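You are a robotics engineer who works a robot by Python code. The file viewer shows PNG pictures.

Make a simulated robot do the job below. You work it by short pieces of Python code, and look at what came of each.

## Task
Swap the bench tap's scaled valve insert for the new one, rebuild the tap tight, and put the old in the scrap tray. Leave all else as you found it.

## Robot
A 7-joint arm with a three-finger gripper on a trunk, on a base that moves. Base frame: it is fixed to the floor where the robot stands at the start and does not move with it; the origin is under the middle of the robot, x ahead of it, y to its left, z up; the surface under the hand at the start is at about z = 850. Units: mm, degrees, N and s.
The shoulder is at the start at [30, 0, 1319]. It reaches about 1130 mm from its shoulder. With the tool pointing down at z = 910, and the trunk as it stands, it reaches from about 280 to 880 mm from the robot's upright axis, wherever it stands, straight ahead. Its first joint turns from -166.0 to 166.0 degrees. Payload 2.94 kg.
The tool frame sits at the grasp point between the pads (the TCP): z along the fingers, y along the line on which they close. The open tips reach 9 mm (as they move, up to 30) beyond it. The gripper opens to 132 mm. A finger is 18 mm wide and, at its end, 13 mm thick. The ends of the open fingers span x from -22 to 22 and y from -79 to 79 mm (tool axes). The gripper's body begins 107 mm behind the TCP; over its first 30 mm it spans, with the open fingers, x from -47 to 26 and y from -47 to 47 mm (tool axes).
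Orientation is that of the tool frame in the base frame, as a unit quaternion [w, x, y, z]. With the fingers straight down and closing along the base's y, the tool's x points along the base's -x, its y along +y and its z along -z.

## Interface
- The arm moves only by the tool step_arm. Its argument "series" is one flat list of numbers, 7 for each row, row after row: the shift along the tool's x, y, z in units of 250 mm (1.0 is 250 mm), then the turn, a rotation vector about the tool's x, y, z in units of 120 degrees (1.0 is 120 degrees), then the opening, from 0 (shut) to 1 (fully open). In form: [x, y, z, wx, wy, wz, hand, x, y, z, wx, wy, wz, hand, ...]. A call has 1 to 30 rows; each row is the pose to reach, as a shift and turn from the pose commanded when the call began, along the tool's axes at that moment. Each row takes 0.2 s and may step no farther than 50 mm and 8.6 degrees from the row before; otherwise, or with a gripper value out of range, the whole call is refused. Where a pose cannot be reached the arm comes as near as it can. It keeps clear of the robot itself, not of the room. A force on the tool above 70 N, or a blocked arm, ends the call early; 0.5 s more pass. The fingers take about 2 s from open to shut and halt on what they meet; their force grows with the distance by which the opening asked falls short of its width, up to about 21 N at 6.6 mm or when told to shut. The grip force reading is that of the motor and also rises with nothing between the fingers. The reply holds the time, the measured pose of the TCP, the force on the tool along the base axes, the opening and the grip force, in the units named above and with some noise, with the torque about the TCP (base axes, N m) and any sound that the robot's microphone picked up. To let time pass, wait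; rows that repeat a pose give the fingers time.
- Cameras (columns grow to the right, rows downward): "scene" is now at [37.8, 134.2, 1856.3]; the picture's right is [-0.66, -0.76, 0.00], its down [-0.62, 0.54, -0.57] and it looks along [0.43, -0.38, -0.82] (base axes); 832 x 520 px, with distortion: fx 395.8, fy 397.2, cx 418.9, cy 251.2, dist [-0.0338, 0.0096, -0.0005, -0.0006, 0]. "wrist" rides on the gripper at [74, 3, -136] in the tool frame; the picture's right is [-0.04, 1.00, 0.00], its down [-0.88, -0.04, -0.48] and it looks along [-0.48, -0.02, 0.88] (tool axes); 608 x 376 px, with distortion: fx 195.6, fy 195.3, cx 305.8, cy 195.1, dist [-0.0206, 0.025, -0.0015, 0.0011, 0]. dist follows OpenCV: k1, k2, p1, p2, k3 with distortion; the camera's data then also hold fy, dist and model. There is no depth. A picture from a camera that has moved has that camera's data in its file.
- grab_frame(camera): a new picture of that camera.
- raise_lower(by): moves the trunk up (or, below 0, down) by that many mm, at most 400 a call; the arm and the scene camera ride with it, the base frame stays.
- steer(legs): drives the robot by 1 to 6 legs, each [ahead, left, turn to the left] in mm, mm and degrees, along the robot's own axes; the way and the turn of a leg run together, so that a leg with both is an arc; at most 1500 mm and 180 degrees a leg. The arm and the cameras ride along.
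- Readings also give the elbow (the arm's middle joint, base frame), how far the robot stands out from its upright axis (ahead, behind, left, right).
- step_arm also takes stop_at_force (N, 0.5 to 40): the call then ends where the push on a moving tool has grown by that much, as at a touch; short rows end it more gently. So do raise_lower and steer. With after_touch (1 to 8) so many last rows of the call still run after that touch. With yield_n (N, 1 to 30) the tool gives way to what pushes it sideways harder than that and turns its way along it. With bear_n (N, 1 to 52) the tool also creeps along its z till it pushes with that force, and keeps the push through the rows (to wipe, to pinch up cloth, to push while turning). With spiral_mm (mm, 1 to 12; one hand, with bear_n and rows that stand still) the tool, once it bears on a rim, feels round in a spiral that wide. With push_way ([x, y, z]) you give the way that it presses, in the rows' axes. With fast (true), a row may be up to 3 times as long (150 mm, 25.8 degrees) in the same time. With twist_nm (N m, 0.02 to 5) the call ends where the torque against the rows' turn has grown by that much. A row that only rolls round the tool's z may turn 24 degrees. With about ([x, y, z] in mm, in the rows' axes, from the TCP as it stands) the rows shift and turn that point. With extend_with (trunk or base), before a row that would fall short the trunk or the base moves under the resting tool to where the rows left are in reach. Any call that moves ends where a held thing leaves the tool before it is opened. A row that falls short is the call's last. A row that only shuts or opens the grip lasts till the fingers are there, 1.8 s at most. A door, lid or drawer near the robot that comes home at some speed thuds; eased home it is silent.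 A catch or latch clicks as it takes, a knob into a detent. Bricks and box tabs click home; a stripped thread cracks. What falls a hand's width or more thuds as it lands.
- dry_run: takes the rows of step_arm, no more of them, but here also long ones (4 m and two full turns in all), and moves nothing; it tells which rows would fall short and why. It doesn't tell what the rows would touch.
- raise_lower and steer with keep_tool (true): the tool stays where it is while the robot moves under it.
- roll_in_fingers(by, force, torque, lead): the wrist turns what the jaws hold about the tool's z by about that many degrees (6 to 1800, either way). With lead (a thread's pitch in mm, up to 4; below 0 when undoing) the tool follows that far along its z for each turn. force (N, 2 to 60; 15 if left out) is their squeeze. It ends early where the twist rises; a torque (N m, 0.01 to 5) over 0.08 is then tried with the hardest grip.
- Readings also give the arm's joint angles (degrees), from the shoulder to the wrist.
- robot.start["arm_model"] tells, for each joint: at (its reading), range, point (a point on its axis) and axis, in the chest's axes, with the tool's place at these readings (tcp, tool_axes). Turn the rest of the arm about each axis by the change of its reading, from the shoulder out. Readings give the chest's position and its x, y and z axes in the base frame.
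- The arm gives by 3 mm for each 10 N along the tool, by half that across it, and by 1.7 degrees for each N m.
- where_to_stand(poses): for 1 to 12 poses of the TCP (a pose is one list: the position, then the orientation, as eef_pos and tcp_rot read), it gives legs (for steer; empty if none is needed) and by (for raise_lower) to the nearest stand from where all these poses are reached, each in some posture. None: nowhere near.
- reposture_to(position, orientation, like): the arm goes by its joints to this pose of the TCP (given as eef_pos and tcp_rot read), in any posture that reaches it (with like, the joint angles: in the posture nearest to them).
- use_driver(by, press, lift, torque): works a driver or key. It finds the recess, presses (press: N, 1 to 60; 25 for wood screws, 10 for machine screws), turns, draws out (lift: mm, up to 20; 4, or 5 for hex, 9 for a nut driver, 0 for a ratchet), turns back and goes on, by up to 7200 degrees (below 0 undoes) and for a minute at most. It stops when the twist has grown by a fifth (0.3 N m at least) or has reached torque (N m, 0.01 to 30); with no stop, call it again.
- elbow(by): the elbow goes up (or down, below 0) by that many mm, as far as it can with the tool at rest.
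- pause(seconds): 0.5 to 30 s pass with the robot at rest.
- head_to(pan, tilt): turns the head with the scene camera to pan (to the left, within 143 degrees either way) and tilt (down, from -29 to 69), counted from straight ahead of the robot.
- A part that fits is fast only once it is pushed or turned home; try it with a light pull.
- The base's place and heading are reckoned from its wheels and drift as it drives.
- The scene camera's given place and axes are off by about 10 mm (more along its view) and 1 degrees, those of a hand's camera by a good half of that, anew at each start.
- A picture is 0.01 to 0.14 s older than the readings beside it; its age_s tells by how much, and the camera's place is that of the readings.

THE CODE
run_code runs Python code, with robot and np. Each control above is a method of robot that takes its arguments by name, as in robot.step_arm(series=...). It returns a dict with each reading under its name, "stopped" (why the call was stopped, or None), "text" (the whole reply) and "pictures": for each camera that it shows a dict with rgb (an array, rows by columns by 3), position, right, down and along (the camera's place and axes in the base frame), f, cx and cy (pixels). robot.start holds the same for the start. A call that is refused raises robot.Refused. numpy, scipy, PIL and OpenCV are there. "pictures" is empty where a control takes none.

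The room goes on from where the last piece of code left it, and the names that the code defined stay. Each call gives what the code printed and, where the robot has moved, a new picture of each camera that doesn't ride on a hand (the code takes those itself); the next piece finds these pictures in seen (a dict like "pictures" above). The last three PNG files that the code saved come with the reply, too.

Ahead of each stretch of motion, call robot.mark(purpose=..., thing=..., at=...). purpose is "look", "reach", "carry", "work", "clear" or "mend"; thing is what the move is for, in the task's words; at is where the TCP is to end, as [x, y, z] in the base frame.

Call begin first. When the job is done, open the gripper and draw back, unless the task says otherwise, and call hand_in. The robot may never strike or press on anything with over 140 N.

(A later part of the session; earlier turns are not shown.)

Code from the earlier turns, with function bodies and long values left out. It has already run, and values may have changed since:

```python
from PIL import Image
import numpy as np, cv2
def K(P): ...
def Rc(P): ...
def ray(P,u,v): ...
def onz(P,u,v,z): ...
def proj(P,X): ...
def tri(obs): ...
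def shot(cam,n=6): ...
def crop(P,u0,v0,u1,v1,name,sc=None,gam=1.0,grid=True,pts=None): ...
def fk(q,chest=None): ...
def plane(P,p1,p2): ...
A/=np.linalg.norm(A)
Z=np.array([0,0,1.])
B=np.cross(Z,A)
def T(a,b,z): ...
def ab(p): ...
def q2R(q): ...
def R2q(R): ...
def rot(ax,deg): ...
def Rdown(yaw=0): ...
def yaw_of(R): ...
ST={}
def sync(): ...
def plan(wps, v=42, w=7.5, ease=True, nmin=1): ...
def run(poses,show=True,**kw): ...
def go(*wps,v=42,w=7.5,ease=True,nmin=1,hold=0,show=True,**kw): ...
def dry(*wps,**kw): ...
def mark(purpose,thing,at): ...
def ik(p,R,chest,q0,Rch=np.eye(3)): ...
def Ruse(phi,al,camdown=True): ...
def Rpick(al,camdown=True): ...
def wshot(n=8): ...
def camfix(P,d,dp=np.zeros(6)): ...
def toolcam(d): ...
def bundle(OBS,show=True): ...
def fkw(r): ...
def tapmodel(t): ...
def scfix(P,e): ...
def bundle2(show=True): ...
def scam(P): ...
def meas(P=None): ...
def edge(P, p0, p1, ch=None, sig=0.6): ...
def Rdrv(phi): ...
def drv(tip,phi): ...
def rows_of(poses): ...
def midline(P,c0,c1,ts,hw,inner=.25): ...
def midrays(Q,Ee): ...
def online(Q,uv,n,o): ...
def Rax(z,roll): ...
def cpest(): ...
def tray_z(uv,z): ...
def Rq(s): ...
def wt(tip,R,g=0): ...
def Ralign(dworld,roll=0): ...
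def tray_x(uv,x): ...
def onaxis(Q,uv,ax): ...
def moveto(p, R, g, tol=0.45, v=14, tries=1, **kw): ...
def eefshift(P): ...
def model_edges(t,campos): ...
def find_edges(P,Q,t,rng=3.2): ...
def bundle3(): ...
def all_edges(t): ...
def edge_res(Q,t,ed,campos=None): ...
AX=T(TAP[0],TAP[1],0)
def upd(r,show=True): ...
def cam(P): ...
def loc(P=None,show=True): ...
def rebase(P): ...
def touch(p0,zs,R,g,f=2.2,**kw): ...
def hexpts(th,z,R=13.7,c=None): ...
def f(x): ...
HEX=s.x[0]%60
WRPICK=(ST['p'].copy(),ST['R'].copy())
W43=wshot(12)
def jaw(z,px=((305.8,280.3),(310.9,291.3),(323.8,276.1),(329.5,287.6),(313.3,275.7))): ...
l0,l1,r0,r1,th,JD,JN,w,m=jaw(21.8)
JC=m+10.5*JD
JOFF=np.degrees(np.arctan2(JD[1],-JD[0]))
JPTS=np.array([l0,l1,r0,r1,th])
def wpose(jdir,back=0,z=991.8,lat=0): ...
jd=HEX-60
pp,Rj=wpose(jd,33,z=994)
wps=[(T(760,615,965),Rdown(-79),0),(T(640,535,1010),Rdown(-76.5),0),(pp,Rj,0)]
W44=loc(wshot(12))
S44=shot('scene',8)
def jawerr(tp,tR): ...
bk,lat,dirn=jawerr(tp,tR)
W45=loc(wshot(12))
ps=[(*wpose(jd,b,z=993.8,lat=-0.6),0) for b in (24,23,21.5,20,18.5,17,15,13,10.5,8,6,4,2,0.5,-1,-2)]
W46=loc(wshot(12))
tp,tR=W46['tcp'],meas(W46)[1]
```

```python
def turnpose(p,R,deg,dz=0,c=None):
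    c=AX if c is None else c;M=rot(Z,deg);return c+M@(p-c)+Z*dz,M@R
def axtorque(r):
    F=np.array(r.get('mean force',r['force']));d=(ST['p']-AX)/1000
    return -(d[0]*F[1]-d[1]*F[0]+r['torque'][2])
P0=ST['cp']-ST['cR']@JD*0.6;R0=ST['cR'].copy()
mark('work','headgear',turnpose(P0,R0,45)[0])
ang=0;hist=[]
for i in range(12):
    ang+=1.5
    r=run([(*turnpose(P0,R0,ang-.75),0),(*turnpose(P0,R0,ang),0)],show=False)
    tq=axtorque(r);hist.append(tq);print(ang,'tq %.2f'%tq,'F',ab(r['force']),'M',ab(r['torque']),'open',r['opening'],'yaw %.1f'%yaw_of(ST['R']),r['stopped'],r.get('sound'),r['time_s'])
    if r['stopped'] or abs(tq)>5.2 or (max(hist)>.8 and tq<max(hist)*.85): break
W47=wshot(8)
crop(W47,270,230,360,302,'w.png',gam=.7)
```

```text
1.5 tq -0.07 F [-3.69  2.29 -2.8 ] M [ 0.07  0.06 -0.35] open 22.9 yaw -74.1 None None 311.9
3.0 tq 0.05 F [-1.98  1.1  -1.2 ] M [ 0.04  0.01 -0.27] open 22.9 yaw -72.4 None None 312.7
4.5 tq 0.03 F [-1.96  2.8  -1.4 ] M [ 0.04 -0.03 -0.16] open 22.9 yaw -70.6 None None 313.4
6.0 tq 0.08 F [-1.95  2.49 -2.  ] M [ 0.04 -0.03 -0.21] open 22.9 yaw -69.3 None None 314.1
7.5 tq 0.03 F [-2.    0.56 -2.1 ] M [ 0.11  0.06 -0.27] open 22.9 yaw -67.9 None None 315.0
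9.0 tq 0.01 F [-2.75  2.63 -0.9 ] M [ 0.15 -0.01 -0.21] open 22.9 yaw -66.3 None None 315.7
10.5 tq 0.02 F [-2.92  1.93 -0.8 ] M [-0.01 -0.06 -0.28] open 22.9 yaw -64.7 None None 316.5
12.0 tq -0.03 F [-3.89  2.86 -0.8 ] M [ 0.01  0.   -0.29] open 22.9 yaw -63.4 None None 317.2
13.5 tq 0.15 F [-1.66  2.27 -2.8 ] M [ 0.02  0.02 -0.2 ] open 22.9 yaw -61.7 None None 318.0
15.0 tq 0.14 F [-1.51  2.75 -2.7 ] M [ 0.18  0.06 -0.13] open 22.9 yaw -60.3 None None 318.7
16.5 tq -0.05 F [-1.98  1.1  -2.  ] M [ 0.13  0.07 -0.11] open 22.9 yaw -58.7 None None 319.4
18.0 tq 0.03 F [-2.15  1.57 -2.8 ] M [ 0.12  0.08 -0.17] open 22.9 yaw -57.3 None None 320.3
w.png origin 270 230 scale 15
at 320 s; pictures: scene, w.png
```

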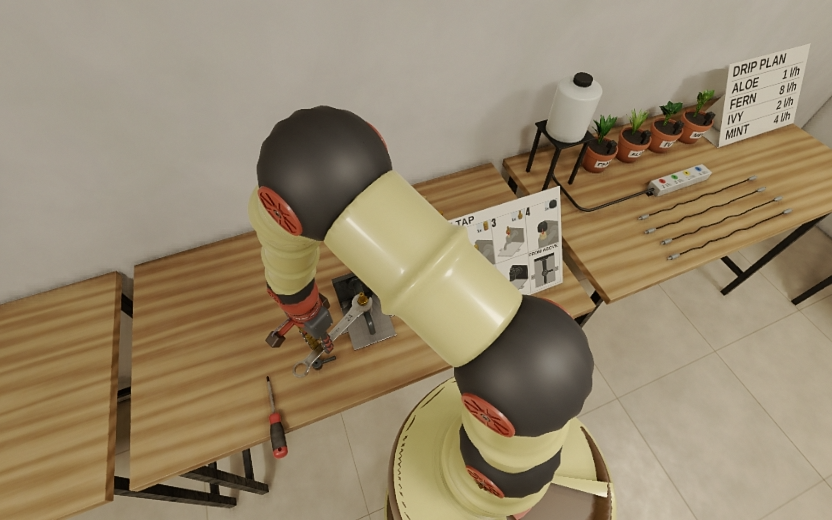

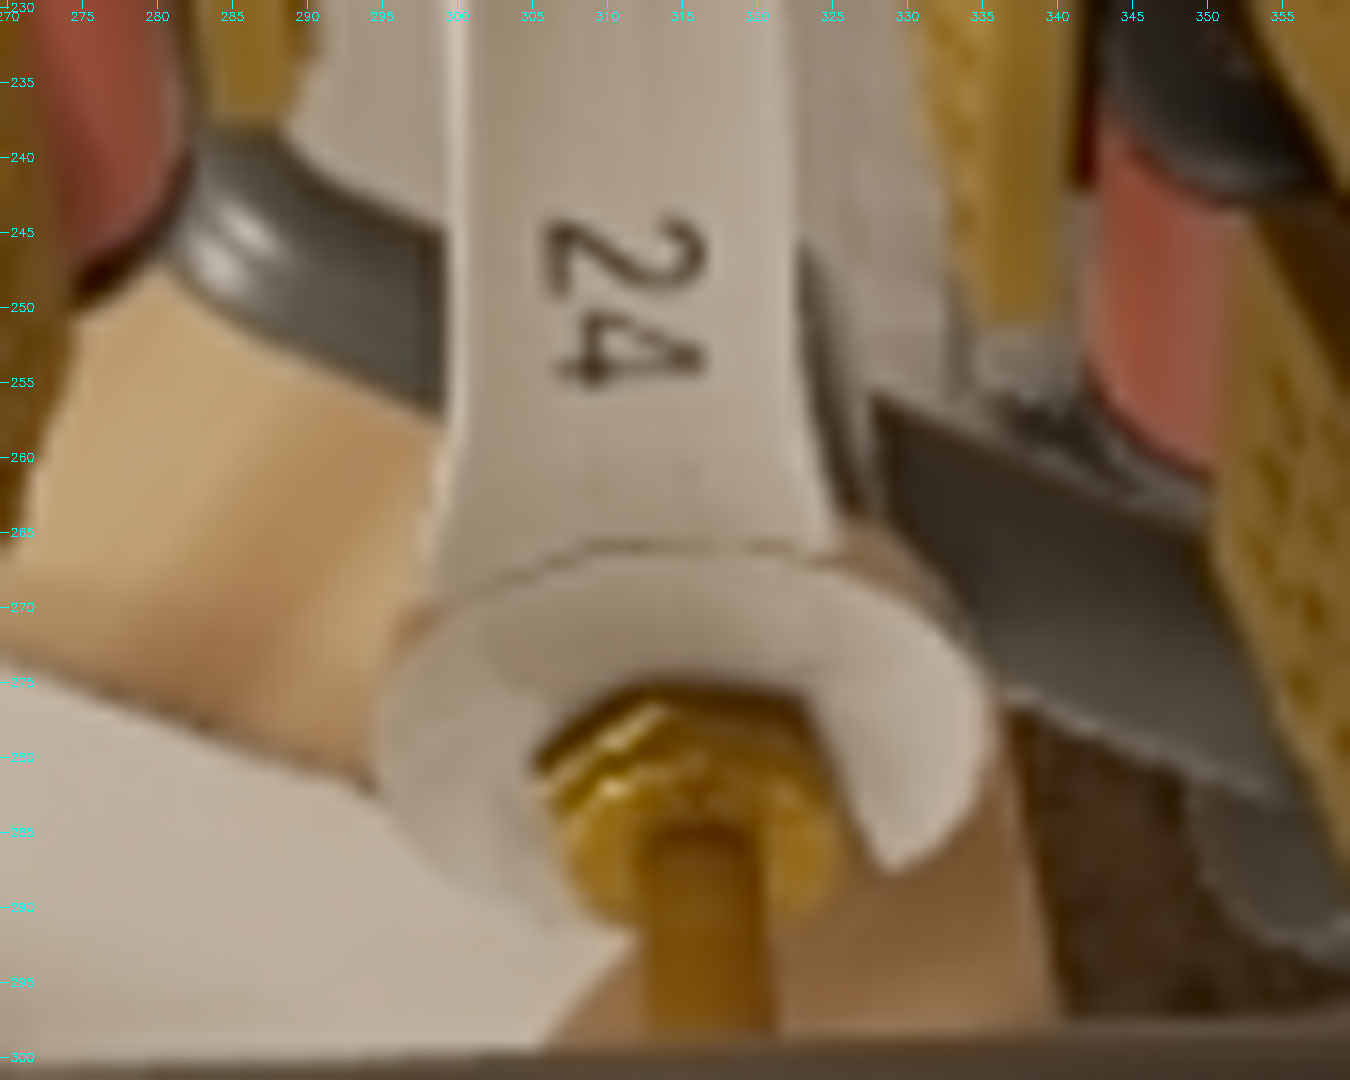

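```python
r=run([(*turnpose(P0,R0,a),0) for a in (16,13,10,7,4.5,3)],stop_at_force=6,show=False);print(r['stopped'],'tq %.2f'%axtorque(r))
ang=3
if not r['stopped']:
  for i in range(20):
    ang-=0.75
    r=run([(*turnpose(P0,R0,ang),0)]*3,show=False)
    tq=axtorque(r);print(ang,'tq %.2f'%tq,'F',ab(r.get('mean force',r['force'])),'M',ab(r['torque']),'open',r['opening'],'yaw %.1f'%yaw_of(ST['R']),r['stopped'],r.get('sound'),r['time_s'])
    if r['stopped'] or abs(tq)>.55 or ang<=-9: break
W48=wshot(8)
crop(W48,270,230,360,302,'w.png',gam=.7)
```

```text
None tq -0.13
2.25 tq -0.07 F [-3.39  2.25 -1.83] M [ 0.02  0.04 -0.3 ] open 22.9 yaw -73.3 None None 322.9
1.5 tq -0.07 F [-3.05  0.92 -2.63] M [ 0.13  0.1  -0.32] open 22.9 yaw -73.9 None None 324.0
0.75 tq -0.05 F [-3.52  1.11 -2.  ] M [ 0.07  0.11 -0.4 ] open 22.9 yaw -74.7 None None 324.9
0.0 tq -0.10 F [-3.21  2.33 -1.62] M [ 0.02  0.02 -0.26] open 22.9 yaw -75.1 None None 325.6
-0.75 tq -0.10 F [-2.78  1.68 -1.19] M [ 0.02 -0.   -0.23] open 22.9 yaw -76.1 None None 326.3
-1.5 tq -0.10 F [-3.03  2.33 -0.96] M [ 0.04  0.08 -0.25] open 22.9 yaw -76.9 None None 327.0
-2.25 tq -0.06 F [-3.37  2.92 -2.15] M [ 0.16  0.07 -0.32] open 22.9 yaw -77.4 None None 327.7
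-3.0 tq -0.11 F [-3.13  2.83 -1.37] M [ 0.01  0.01 -0.25] open 22.9 yaw -78.3 None None 328.4
-3.75 tq -0.13 F [-3.94  3.15 -1.91] M [ 0.06  0.08 -0.34] open 22.9 yaw -79.1 None None 329.4
-4.5 tq -0.15 F [-3.86  3.04 -1.72] M [ 0.02  0.02 -0.32] open 22.9 yaw -79.6 None None 330.1
-5.25 tq -0.11 F [-3.66  3.15 -1.16] M [-0.02  0.07 -0.34] open 22.9 yaw -80.5 None None 330.8
-6.0 tq -0.07 F [-3.16  2.52 -2.59] M [ 0.14  0.02 -0.32] open 22.9 yaw -81.4 None None 331.5
-6.75 tq -0.07 F [-3.36  2.22 -2.44] M [ 0.13  0.02 -0.37] open 22.9 yaw -82.1 None None 332.4
-7.5 tq -0.07 F [-3.04  1.31 -1.37] M [ 0.09  0.   -0.34] open 22.9 yaw -82.6 None None 333.0
-8.25 tq -0.05 F [-3.42  1.16 -1.92] M [ 0.07  0.08 -0.42] open 22.9 yaw -83.7 None None 333.7
-9.0 tq -0.09 F [-3.25  1.52 -2.67] M [ 0.18  0.04 -0.36] open 22.9 yaw -84.2 None None 334.4
w.png origin 270 230 scale 15
at 334 s; pictures: scene, w.png
```

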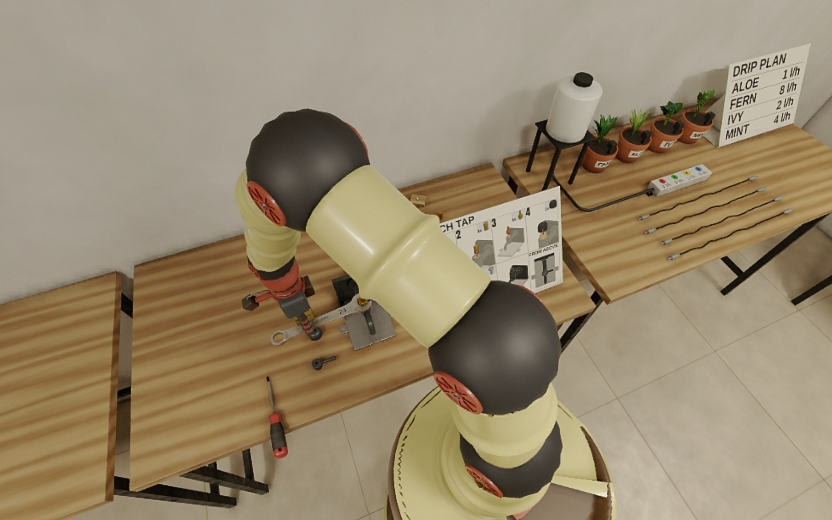

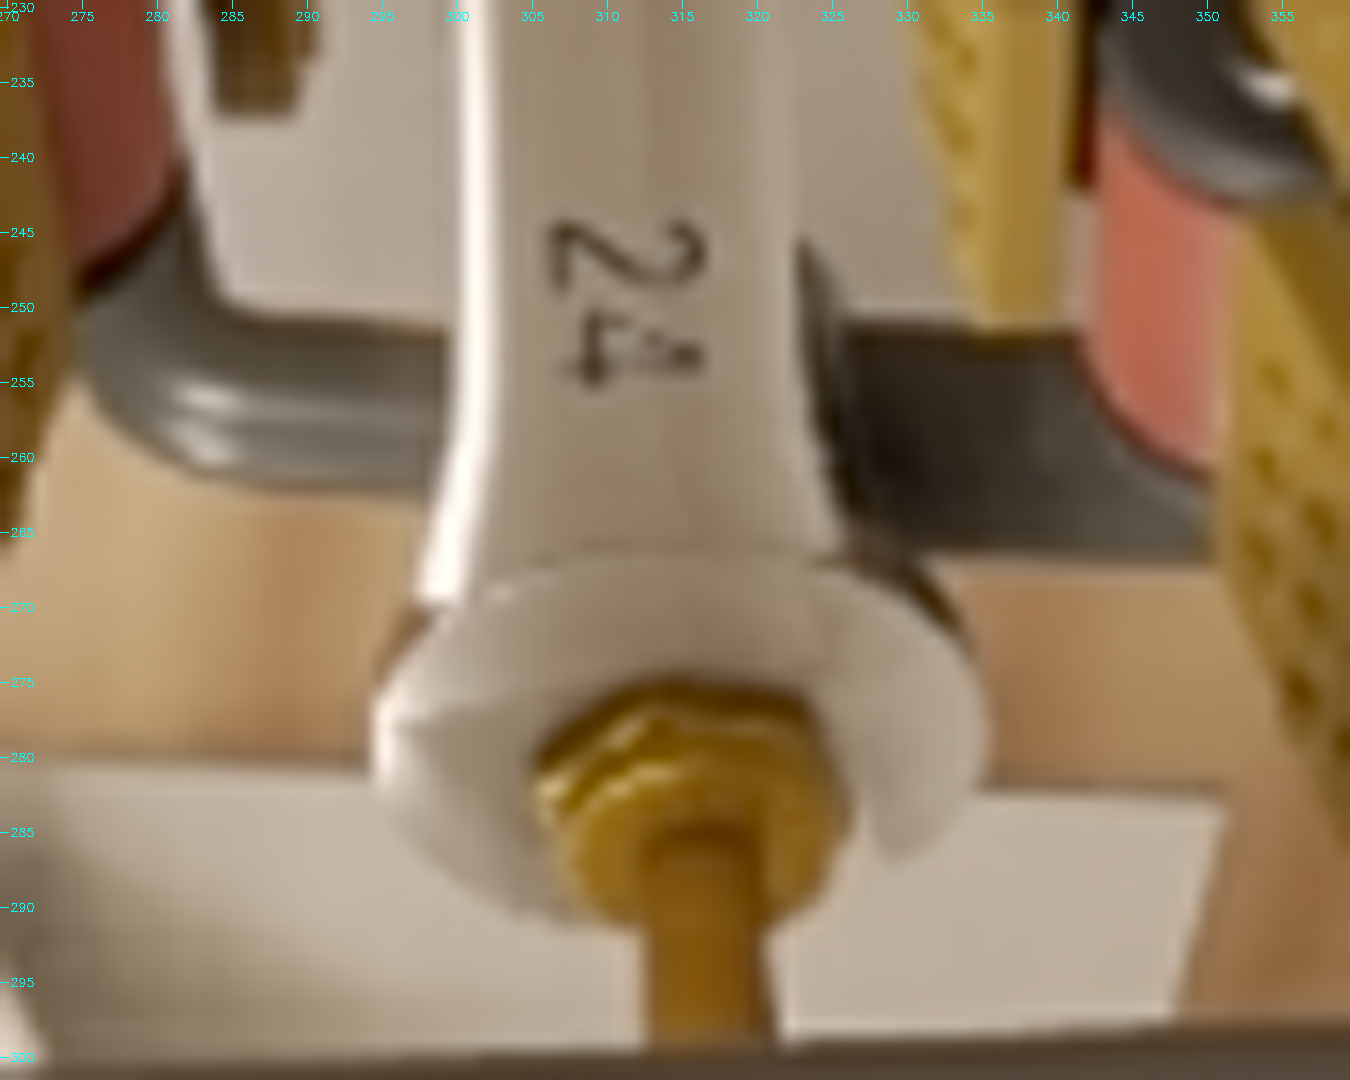

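```python
r=run([(*turnpose(P0,R0,a),0) for a in (-7.5,-5.5,-3.5,-1.5,0.5,2.5,4.5,6.5,8.5,10.5,12.5,14.5,16.5,18.5,20.5,22.5,24.5)],stop_at_force=2.5);print('tq %.2f'%axtorque(r))
```

```text
t 335.9 abz [574.05 464.13 994.66] yaw -79.4 zax [ -0.15   0.28 -57.3 ] F [-0.78  1.   -3.5 ] M [ 0.11  0.04 -0.07] open 22.9 ff 20.5 q [-10.  15.  43.  96.   1.  26. 108.] stop stopped in row 5: the force on the tool changed by as much as was asked; the commanded pose now lies on the row's line, as far along as the tool got {}
tq -0.01
at 336 s; pictures: scene
```

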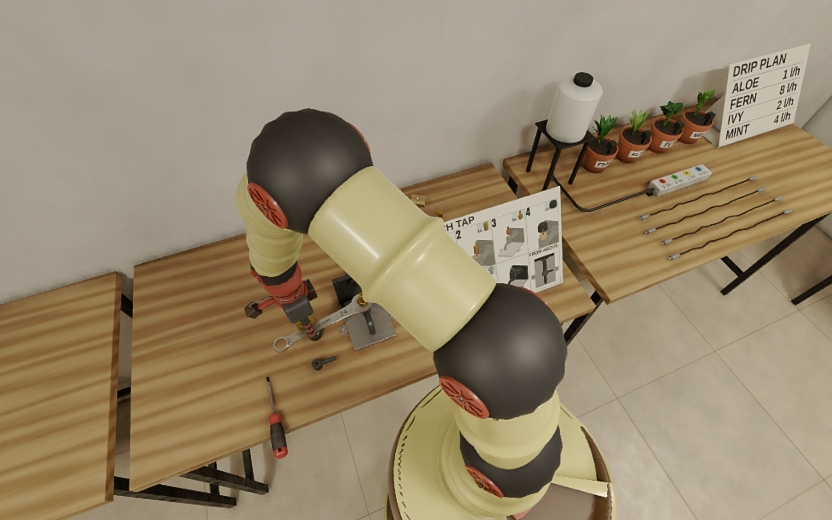

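```python
P1,R1=ST['cp'].copy(),ST['cR'].copy()
r=run([(*turnpose(P1,R1,a),0) for a in np.arange(2,31,2.)],stop_at_force=4);print('tq %.2f'%axtorque(r))
W49=wshot(8)
crop(W49,270,230,360,302,'w.png',gam=.7)
```

```text
t 339.4 abz [513.89 436.31 994.71] yaw -53.3 zax [ -0.49  -0.06 -57.3 ] F [-0.93  0.52 -2.3 ] M [ 0.1   0.09 -0.04] open 22.2 ff 20.3 q [-11.   8.  46. 104.   0.  21.  84.] stop stopped in row 15: the force on the tool changed by as much as was asked; the commanded pose now lies on the row's line, as far along as the tool got {}
tq -0.02
w.png origin 270 230 scale 15
at 339 s; pictures: scene, w.png
```

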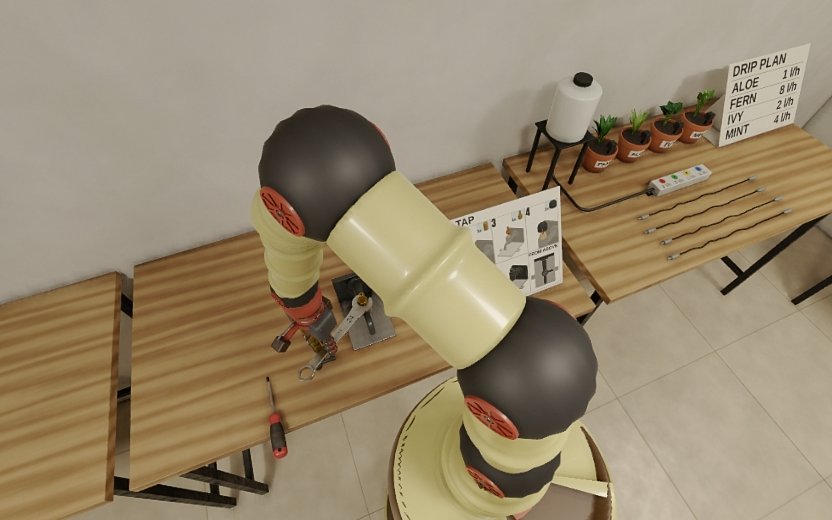

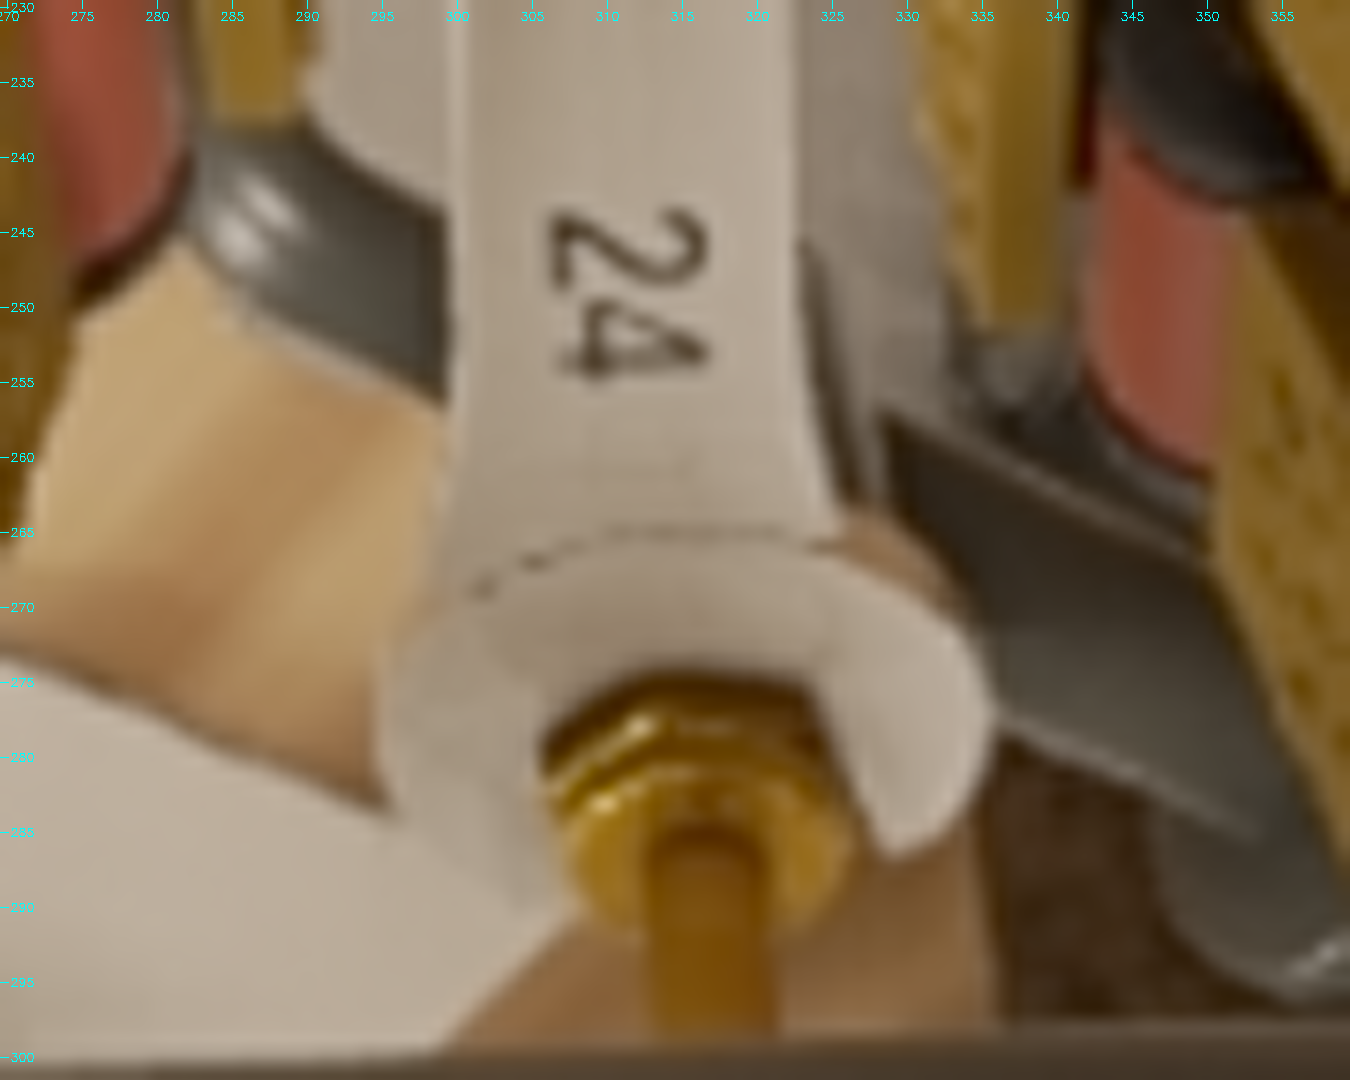

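```python
im=np.hstack([P['rgb'][40:300,265:355] for P in (W43,W48,W49)]);im=255*(im/255)**.8
Image.fromarray(im.astype(np.uint8)).resize((270*5,260*5),Image.BICUBIC).save('w3.png')
```

```text
at 339 s; pictures: w3.png
```

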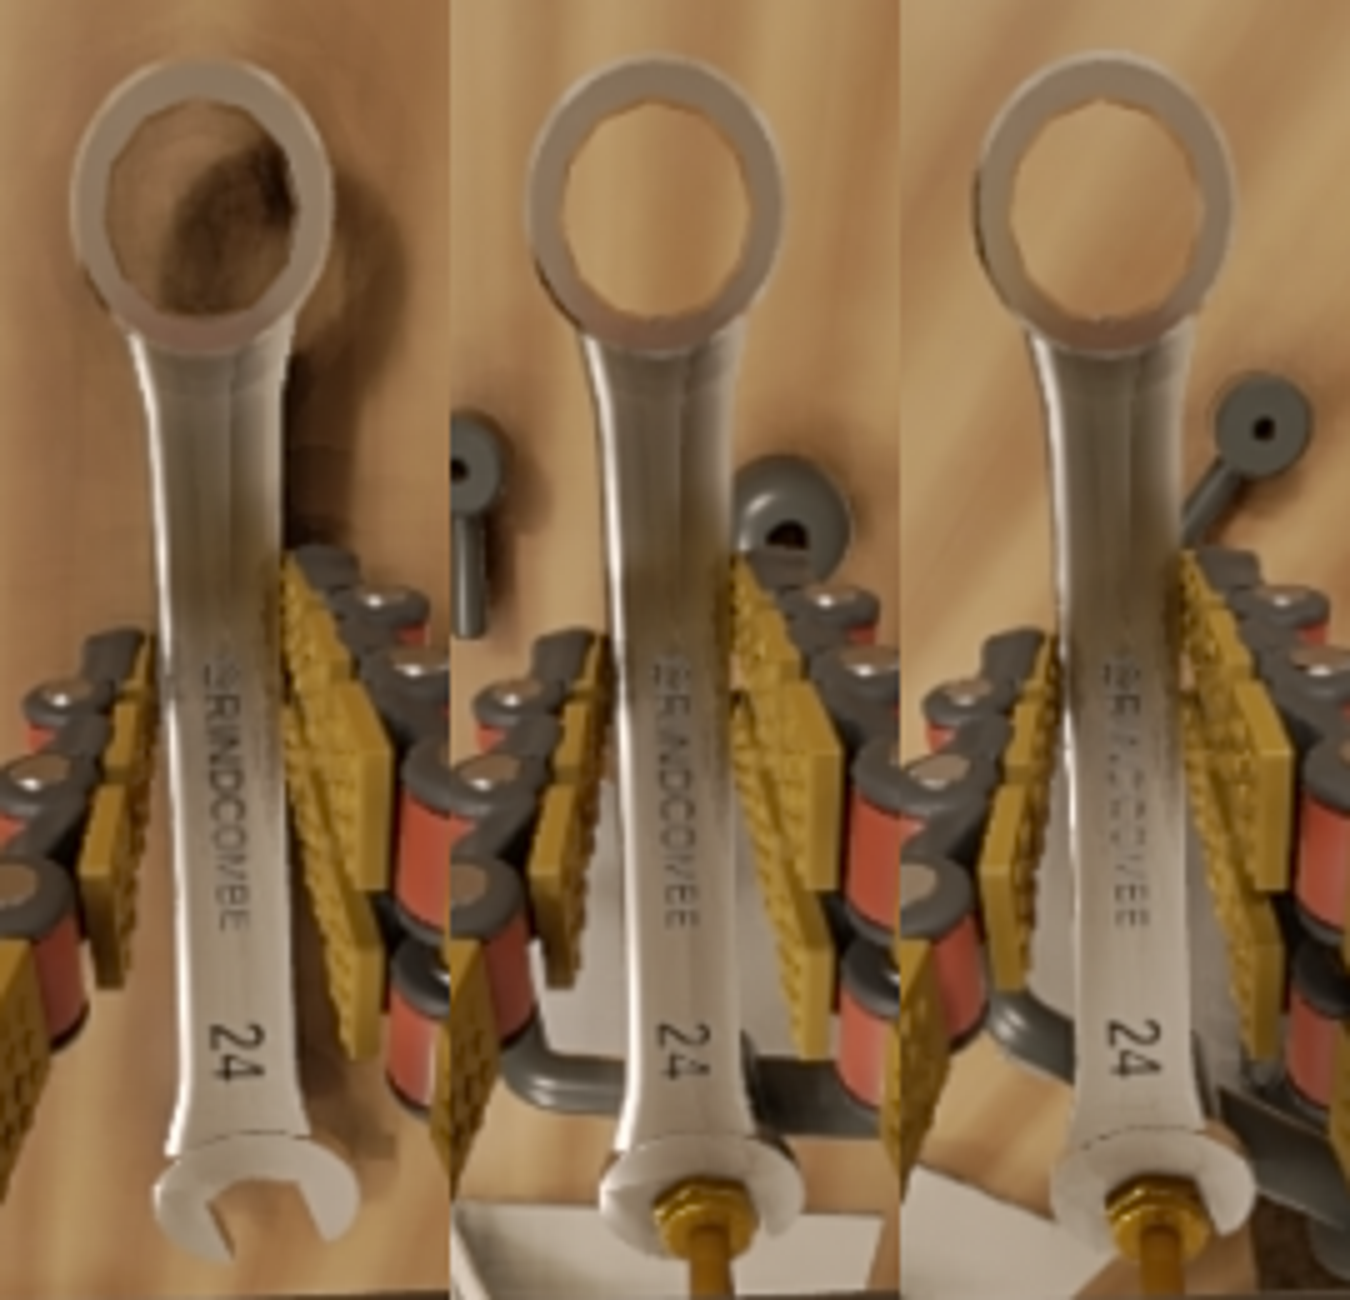

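```python
pw,Rw=WRPICK;Rw=Rdown(yaw_of(Rw));pw=pw.copy();pw[2]=0
mark('carry','spanner',pw+Z*880)
d=ST['cR']@JD;d[2]=0;p=ST['cp'].copy();R=ST['cR'].copy()
r=run([(p-d*s+Z*min(s*.05,1),R,0) for s in (2,5,9,14,20,27,34)],stop_at_force=8)
if not r['stopped']:
    go((T(540,505,1010),Rdown(-62),0),(T(740,620,985),Rdown(-78),0),(pw+Z*887,Rw,0),v=30)
    r=touch(pw,np.arange(885,874,-1.0),Rw,0,f=3)
    W50=wshot(6);crop(W50,255,40,365,300,'w.png',gam=.8)
```

```text
t 342.1 abz [488.2  456.89 996.1 ] yaw -53.3 zax [ -0.32  -0.02 -57.3 ] F [-0.78 -0.49 -1.7 ] M [ 0.13  0.07 -0.01] open 22.9 ff 20.9 q [-15.   7.  47. 106.   1.  20.  88.] stop None {}
t 346.5 abz [786.02 630.77 885.63] yaw -80.2 zax [  0.65  -0.03 -57.3 ] F [-0.19 -1.55 -2.3 ] M [ 0.16  0.06 -0.01] open 22.9 ff 20.8 q [-14.  60.  24.  49.  -0.  46. 114.] stop None {}
t 349.1 abz [786.88 630.79 879.21] yaw -80.5 zax [  0.33  -0.51 -57.3 ] F [-1.14 -0.09 -2.  ] M [0.05 0.01 0.02] open 22.9 ff 20.5 q [-14.  62.  24.  48.  -1.  47. 114.] stop stopped in row 10: the force on the tool changed by as much as was asked; the commanded pose now lies on the row's line, as far along as the tool got {}
w.png origin 255 40 scale 4
at 349 s; pictures: scene, w.png
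```

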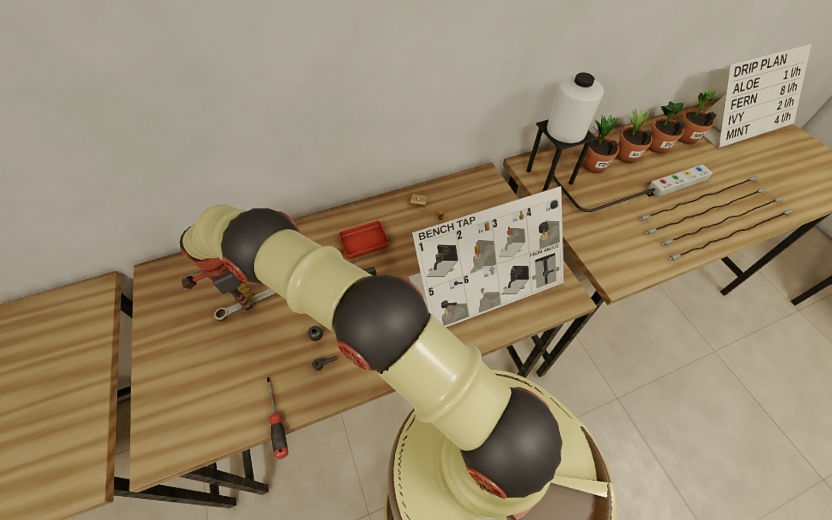

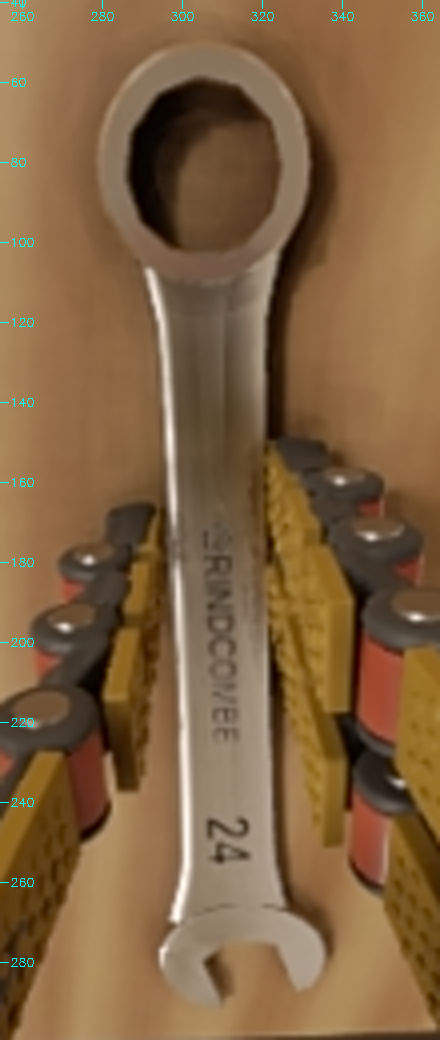

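```python
WRPUT=(ST['p'].copy(),ST['R'].copy())
mark('clear','spanner',pw+Z*920)
run([(ST['cp']+Z*.3,ST['cR'],34)])
W51=wshot(6)
Rh=Rdown(-100)
mark('reach','headgear',AX+Z*992.5)
go((ST['cp']+Z*40,Rw,36),(T(690,450,1030),Rdown(-92),36),(AX+Z*1042,Rh,36))
W52=loc(wshot(10))
crop(W52,280,125,340,195,'w2.png',gam=.7,pts=proj(cam(W52),np.vstack([hexpts(19.6,971.8,13.6),AX+Z*1002])))
```

```text
t 349.9 abz [786.22 631.97 879.66] yaw -80.3 zax [  0.35  -0.06 -57.3 ] F [ 0.26 -0.44  0.4 ] M [-0.    0.04  0.  ] open 34.6 ff 0.2 q [-14.  61.  24.  48.  -0.  46. 114.] stop None {}
t 353.0 abz [ 603.35  319.72 1041.34] yaw -100.0 zax [ -0.26   0.47 -57.3 ] F [ 0.46  0.8  -0.6 ] M [ 0.02 -0.02  0.  ] open 36.2 ff 0.1 q [  7.   8.  42. 101.   1.  29. 111.] stop None {}
loc [ 603.57  319.44 1040.98] vs readings [ 0.21 -0.28 -0.37] n 66 sd [0.18 0.19 0.32]
w2.png origin 280 125 scale 15
at 353 s; pictures: scene, w2.png
```

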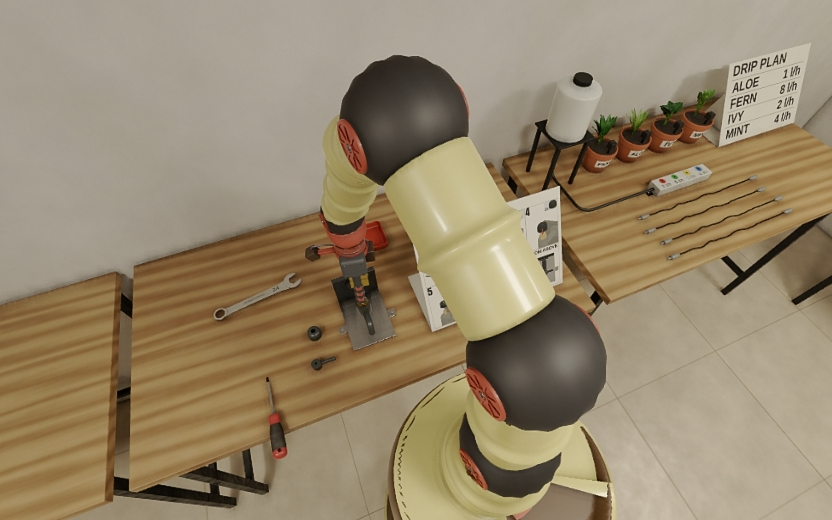

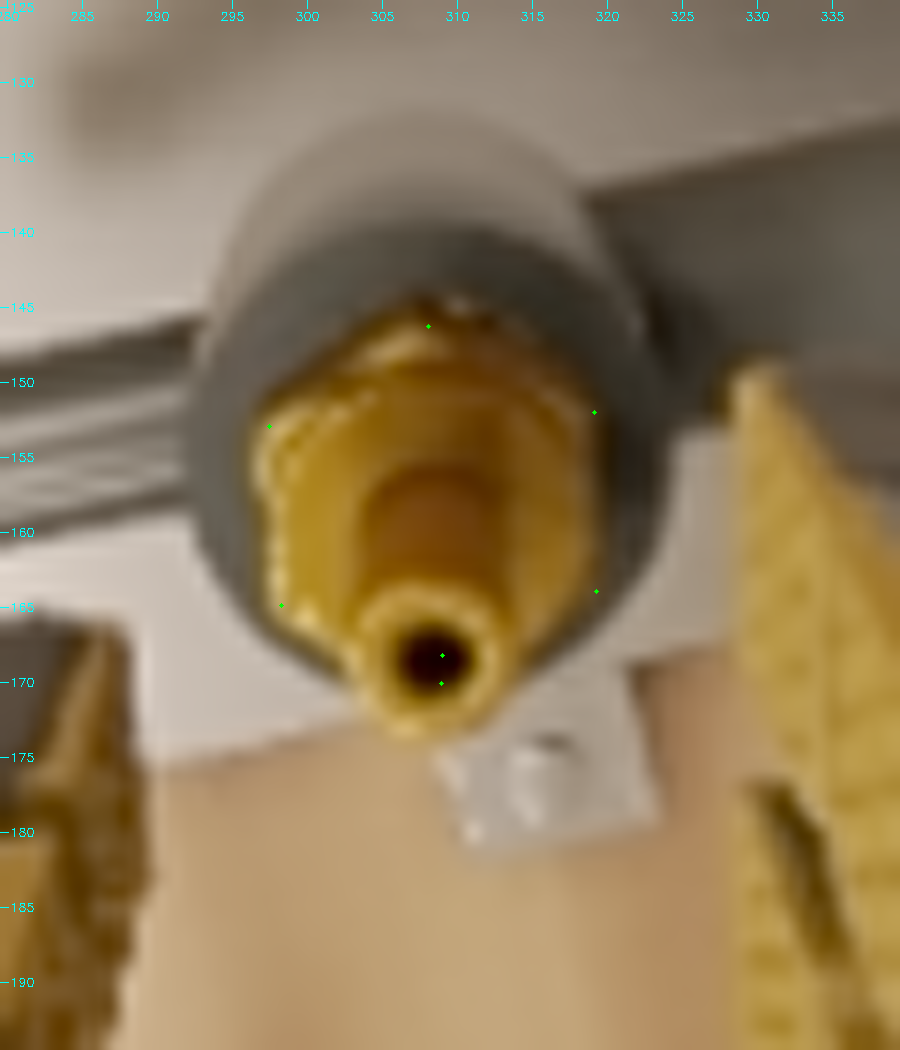

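```python
AX=T(603.8,321.0,0)
def settle(P):
    ST['cp']=P['tcp'].copy();ST['cR']=meas(P)[1]
settle(W52)
pg=AX+Z*993
go((pg,Rh,33),v=16)
W53=loc(wshot(8));settle(W53)
e=pg-W53['tcp'];print(ab(e))
if np.linalg.norm(e)>.6: run([(pg,Rh,33)])
mark('work','headgear',AX+Z*1003)
r=upd(robot.roll_in_fingers(by=-1800,force=21,lead=-1.5));sync();ST['g']=r['opening']
print(r['text'][-200:])
W54=loc(wshot(8))
crop(W53,270,130,350,215,'w.png',gam=.7)
crop(W54,270,130,350,215,'w2.png',gam=.7)
```

```text
t 354.3 abz [603.76 320.32 991.65] yaw -100.0 zax [  0.16   0.05 -57.3 ] F [-0.37 -0.45 -0.5 ] M [-0.01  0.02 -0.01] open 33.2 ff 0.0 q [  7.  12.  45.  99.   0.  24. 113.] stop None {}
loc [603.33 320.71 991.58] vs readings [-0.43  0.39 -0.07] n 66 sd [0.15 0.14 0.23]
[0.47 0.29 1.42]
t 354.9 abz [603.73 321.13 993.22] yaw -100.1 zax [  0.21   0.07 -57.3 ] F [-0.08 -0.67  0.4 ] M [-0.    0.04  0.02] open 33.2 ff 0.1 q [  7.  12.  45.  99.   0.  24. 113.] stop None {}
t 428.0 abz [604.11 321.82 997.44] yaw 160.2 zax [ -0.87   0.06 -57.29] F [ 0.2   0.92 -0.4 ] M [-0.05  0.   -0.02] open 37.5 ff 0.0 q [   7.   12.   44.   98.    1.   25. -148.] stop None {'mean force': [0.02, 0.0, 0.39], 'fingers rolled': -1160.0, 'strokes': 7}
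2.0, 272.0]
chest position: [185.7, 155.2, 1316.9]
chest axes: [[1.0, -0.0044, -0.0043], [0.0044, 1.0, -0.0004], [0.0043, 0.0004, 1.0]]
head pan, tilt: [-41.0, 54.8]
fingers rolled: -1160.0
strokes: 7
loc [604.47 321.18 997.02] vs readings [ 0.36 -0.64 -0.42] n 45 sd [0.12 0.15 0.35]
w.png origin 270 130 scale 12
w2.png origin 270 130 scale 12
at 428 s; pictures: scene, w.png, w2.png
```

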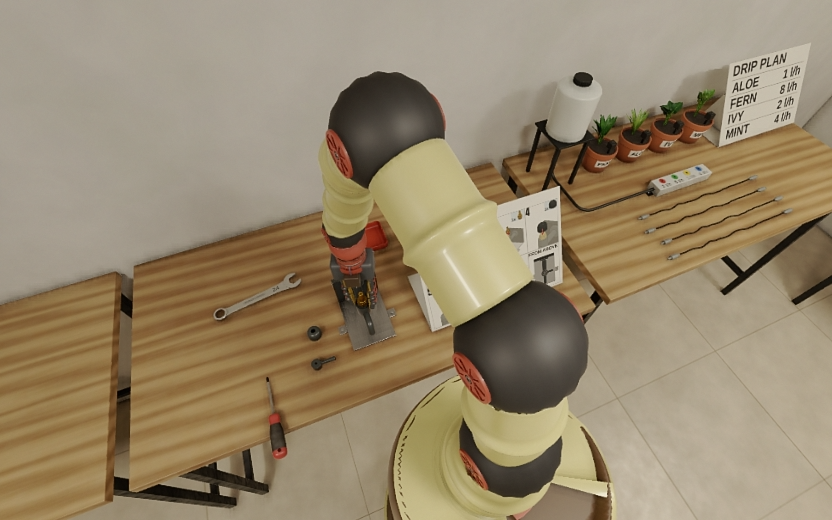

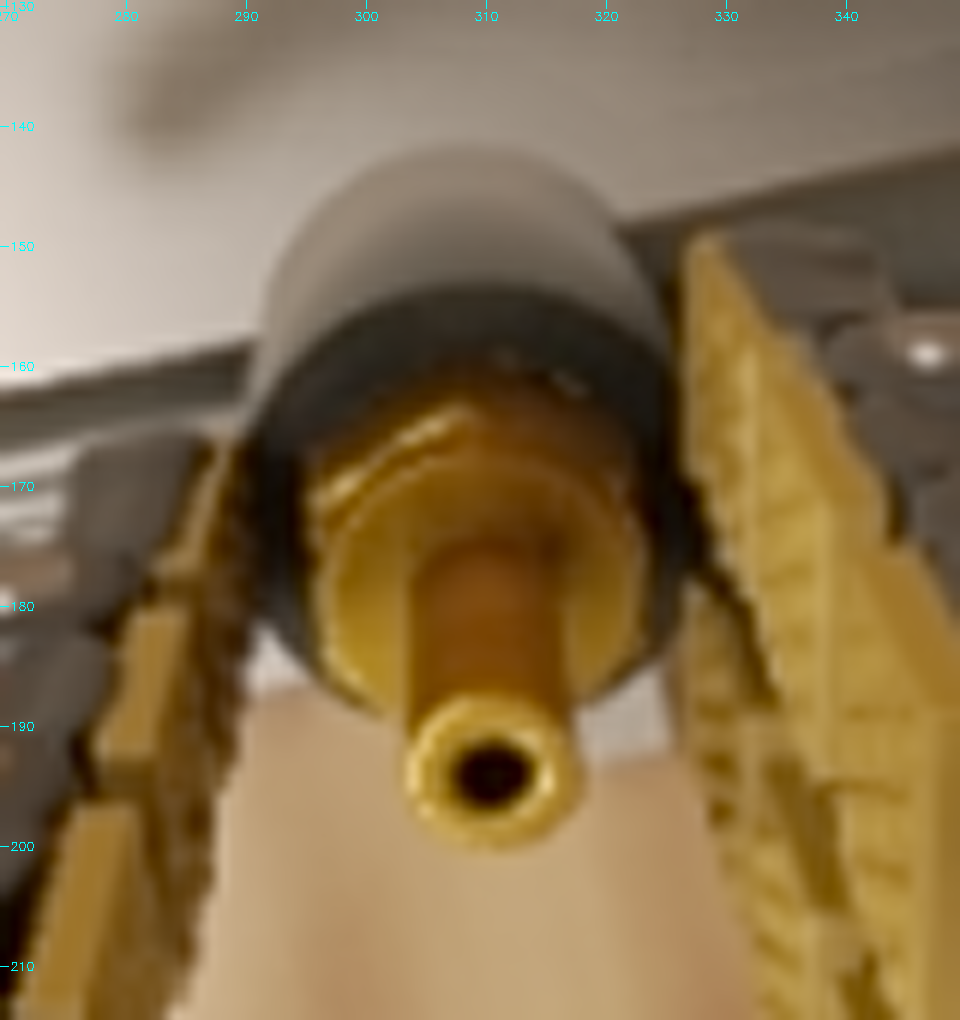

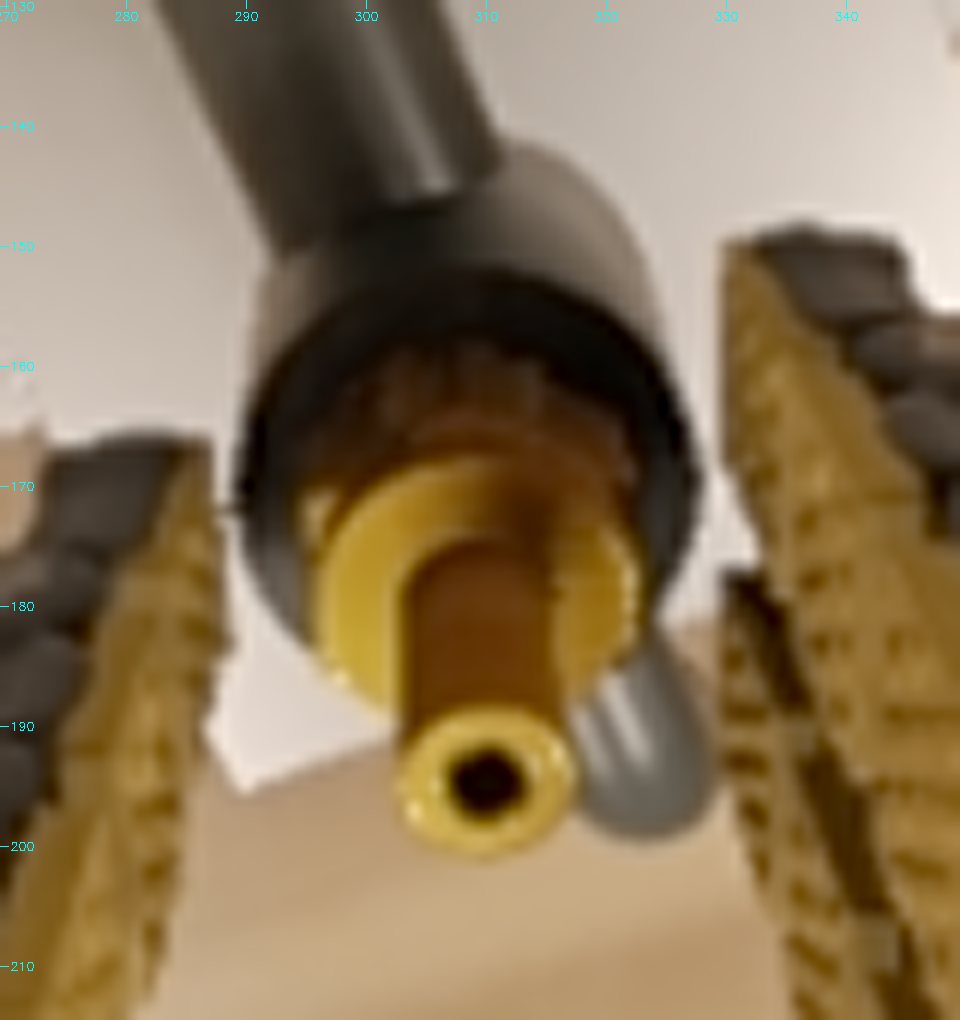

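```python
print(ab(onaxis(cam(W53),(310.4,194),AX)),ab(onaxis(cam(W54),(310,194.6),AX)))
r=upd(robot.roll_in_fingers(by=-1800,force=21,lead=-1.5));sync();ST['g']=r['opening']
print(r['text'][-160:])
W55=loc(wshot(8))
crop(W55,270,130,350,215,'w2.png',gam=.7)
```

```text
[ 603.67  321.02 1003.04] [ 603.94  321.42 1007.36]
t 456.1 abz [ 603.63  321.45 1004.23] yaw 160.6 zax [ -0.59  -0.11 -57.3 ] F [-0.65  0.93 -0.7 ] M [-0.02  0.02 -0.02] open 23.8 ff 20.9 q [   7.   12.   43.   99.    0.   26. -148.] stop it has come off its thread and is still held {'fingers rolled': -360.0, 'strokes': 3}
044, 1.0, -0.0005], [0.0043, 0.0004, 1.0]]
head pan, tilt: [-41.0, 54.8]
fingers rolled: -360.0
strokes: 3
stopped: it has come off its thread and is still held
loc [ 603.7   321.44 1003.85] vs readings [ 0.07 -0.01 -0.38] n 46 sd [0.12 0.15 0.4 ]
w2.png origin 270 130 scale 12
at 456 s; pictures: scene, w2.png
```

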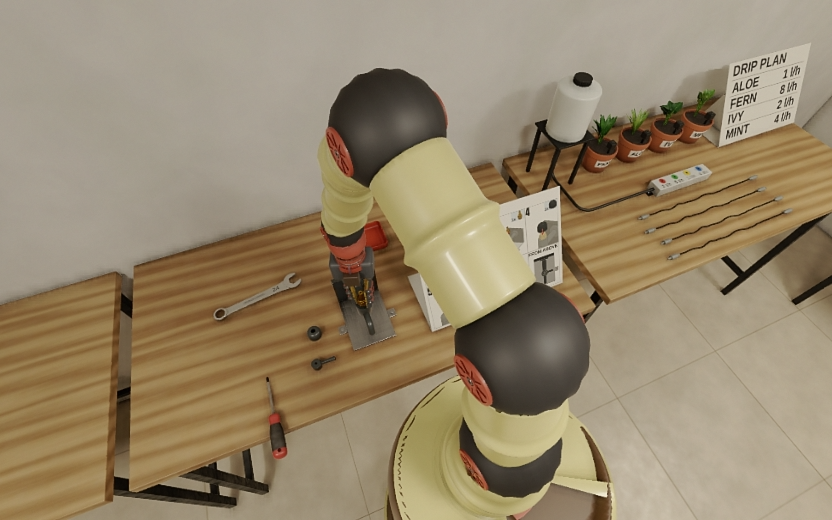

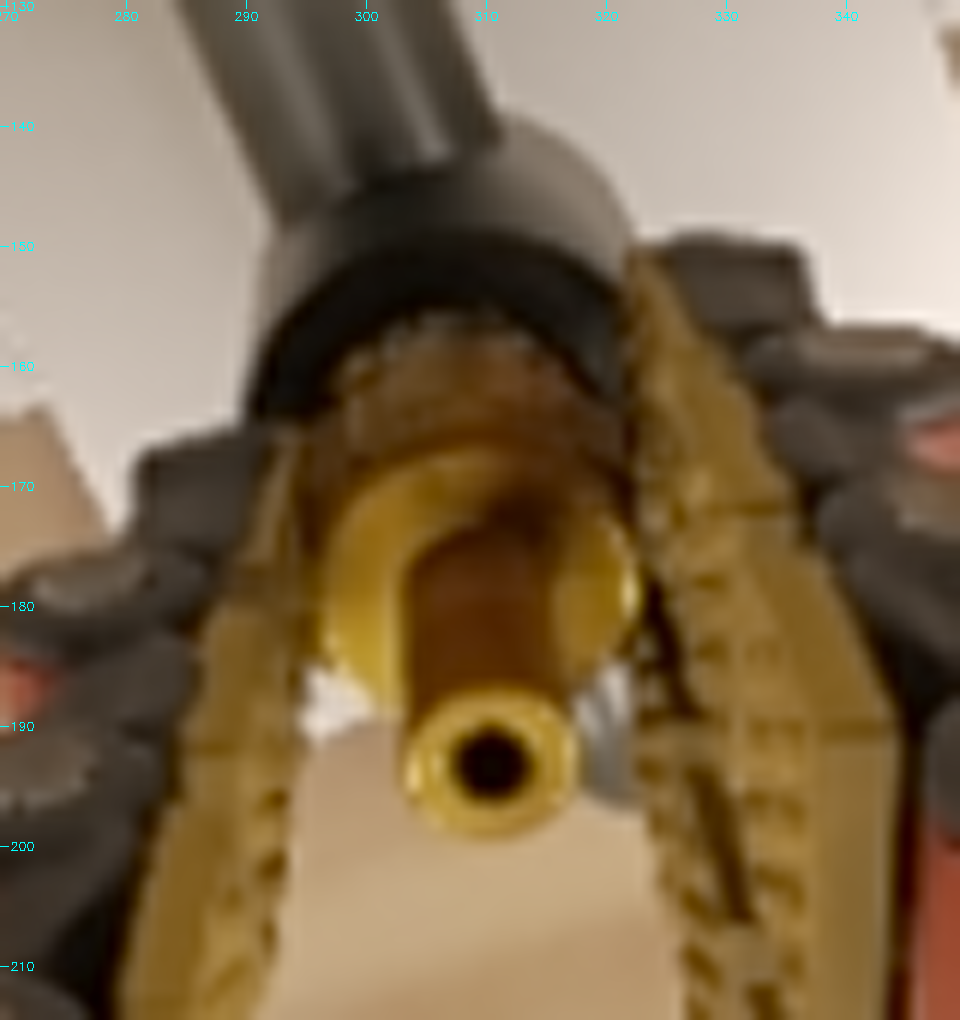

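```python
HGOFF=(W55['tcp'].copy(),meas(W55)[1]);settle(W55);ST['g']=0
Rh=Rdown(160.5);HG=T(705,455,0)
mark('carry','headgear',HG+Z*886)
r=touch(AX+T(0,.3,0),[1005.5,1008,1011,1014.5,1018,1022,1026,1030,1034,1038,1042,1046,1050],Rh,0,f=6)
W56=loc(wshot(10))
crop(W56,270,120,350,215,'w2.png',gam=.7)
S56=shot('scene',8);crop(S56,335,255,390,325,'s1.png',gam=.7)
```

```text
t 459.2 abz [ 603.76  320.2  1049.52] yaw 160.6 zax [  0.15   0.03 -57.3 ] F [ 0.14  0.79 -0.1 ] M [0.   0.02 0.04] open 23.8 ff 20.9 q [   7.    7.   41.  102.    0.   30. -148.] stop None {}
loc [ 604.37  321.29 1049.63] vs readings [0.61 1.09 0.11] n 45 sd [0.17 0.2  0.48]
w2.png origin 270 120 scale 11
s1.png origin 335 255 scale 15
at 459 s; pictures: scene, w2.png, s1.png
```

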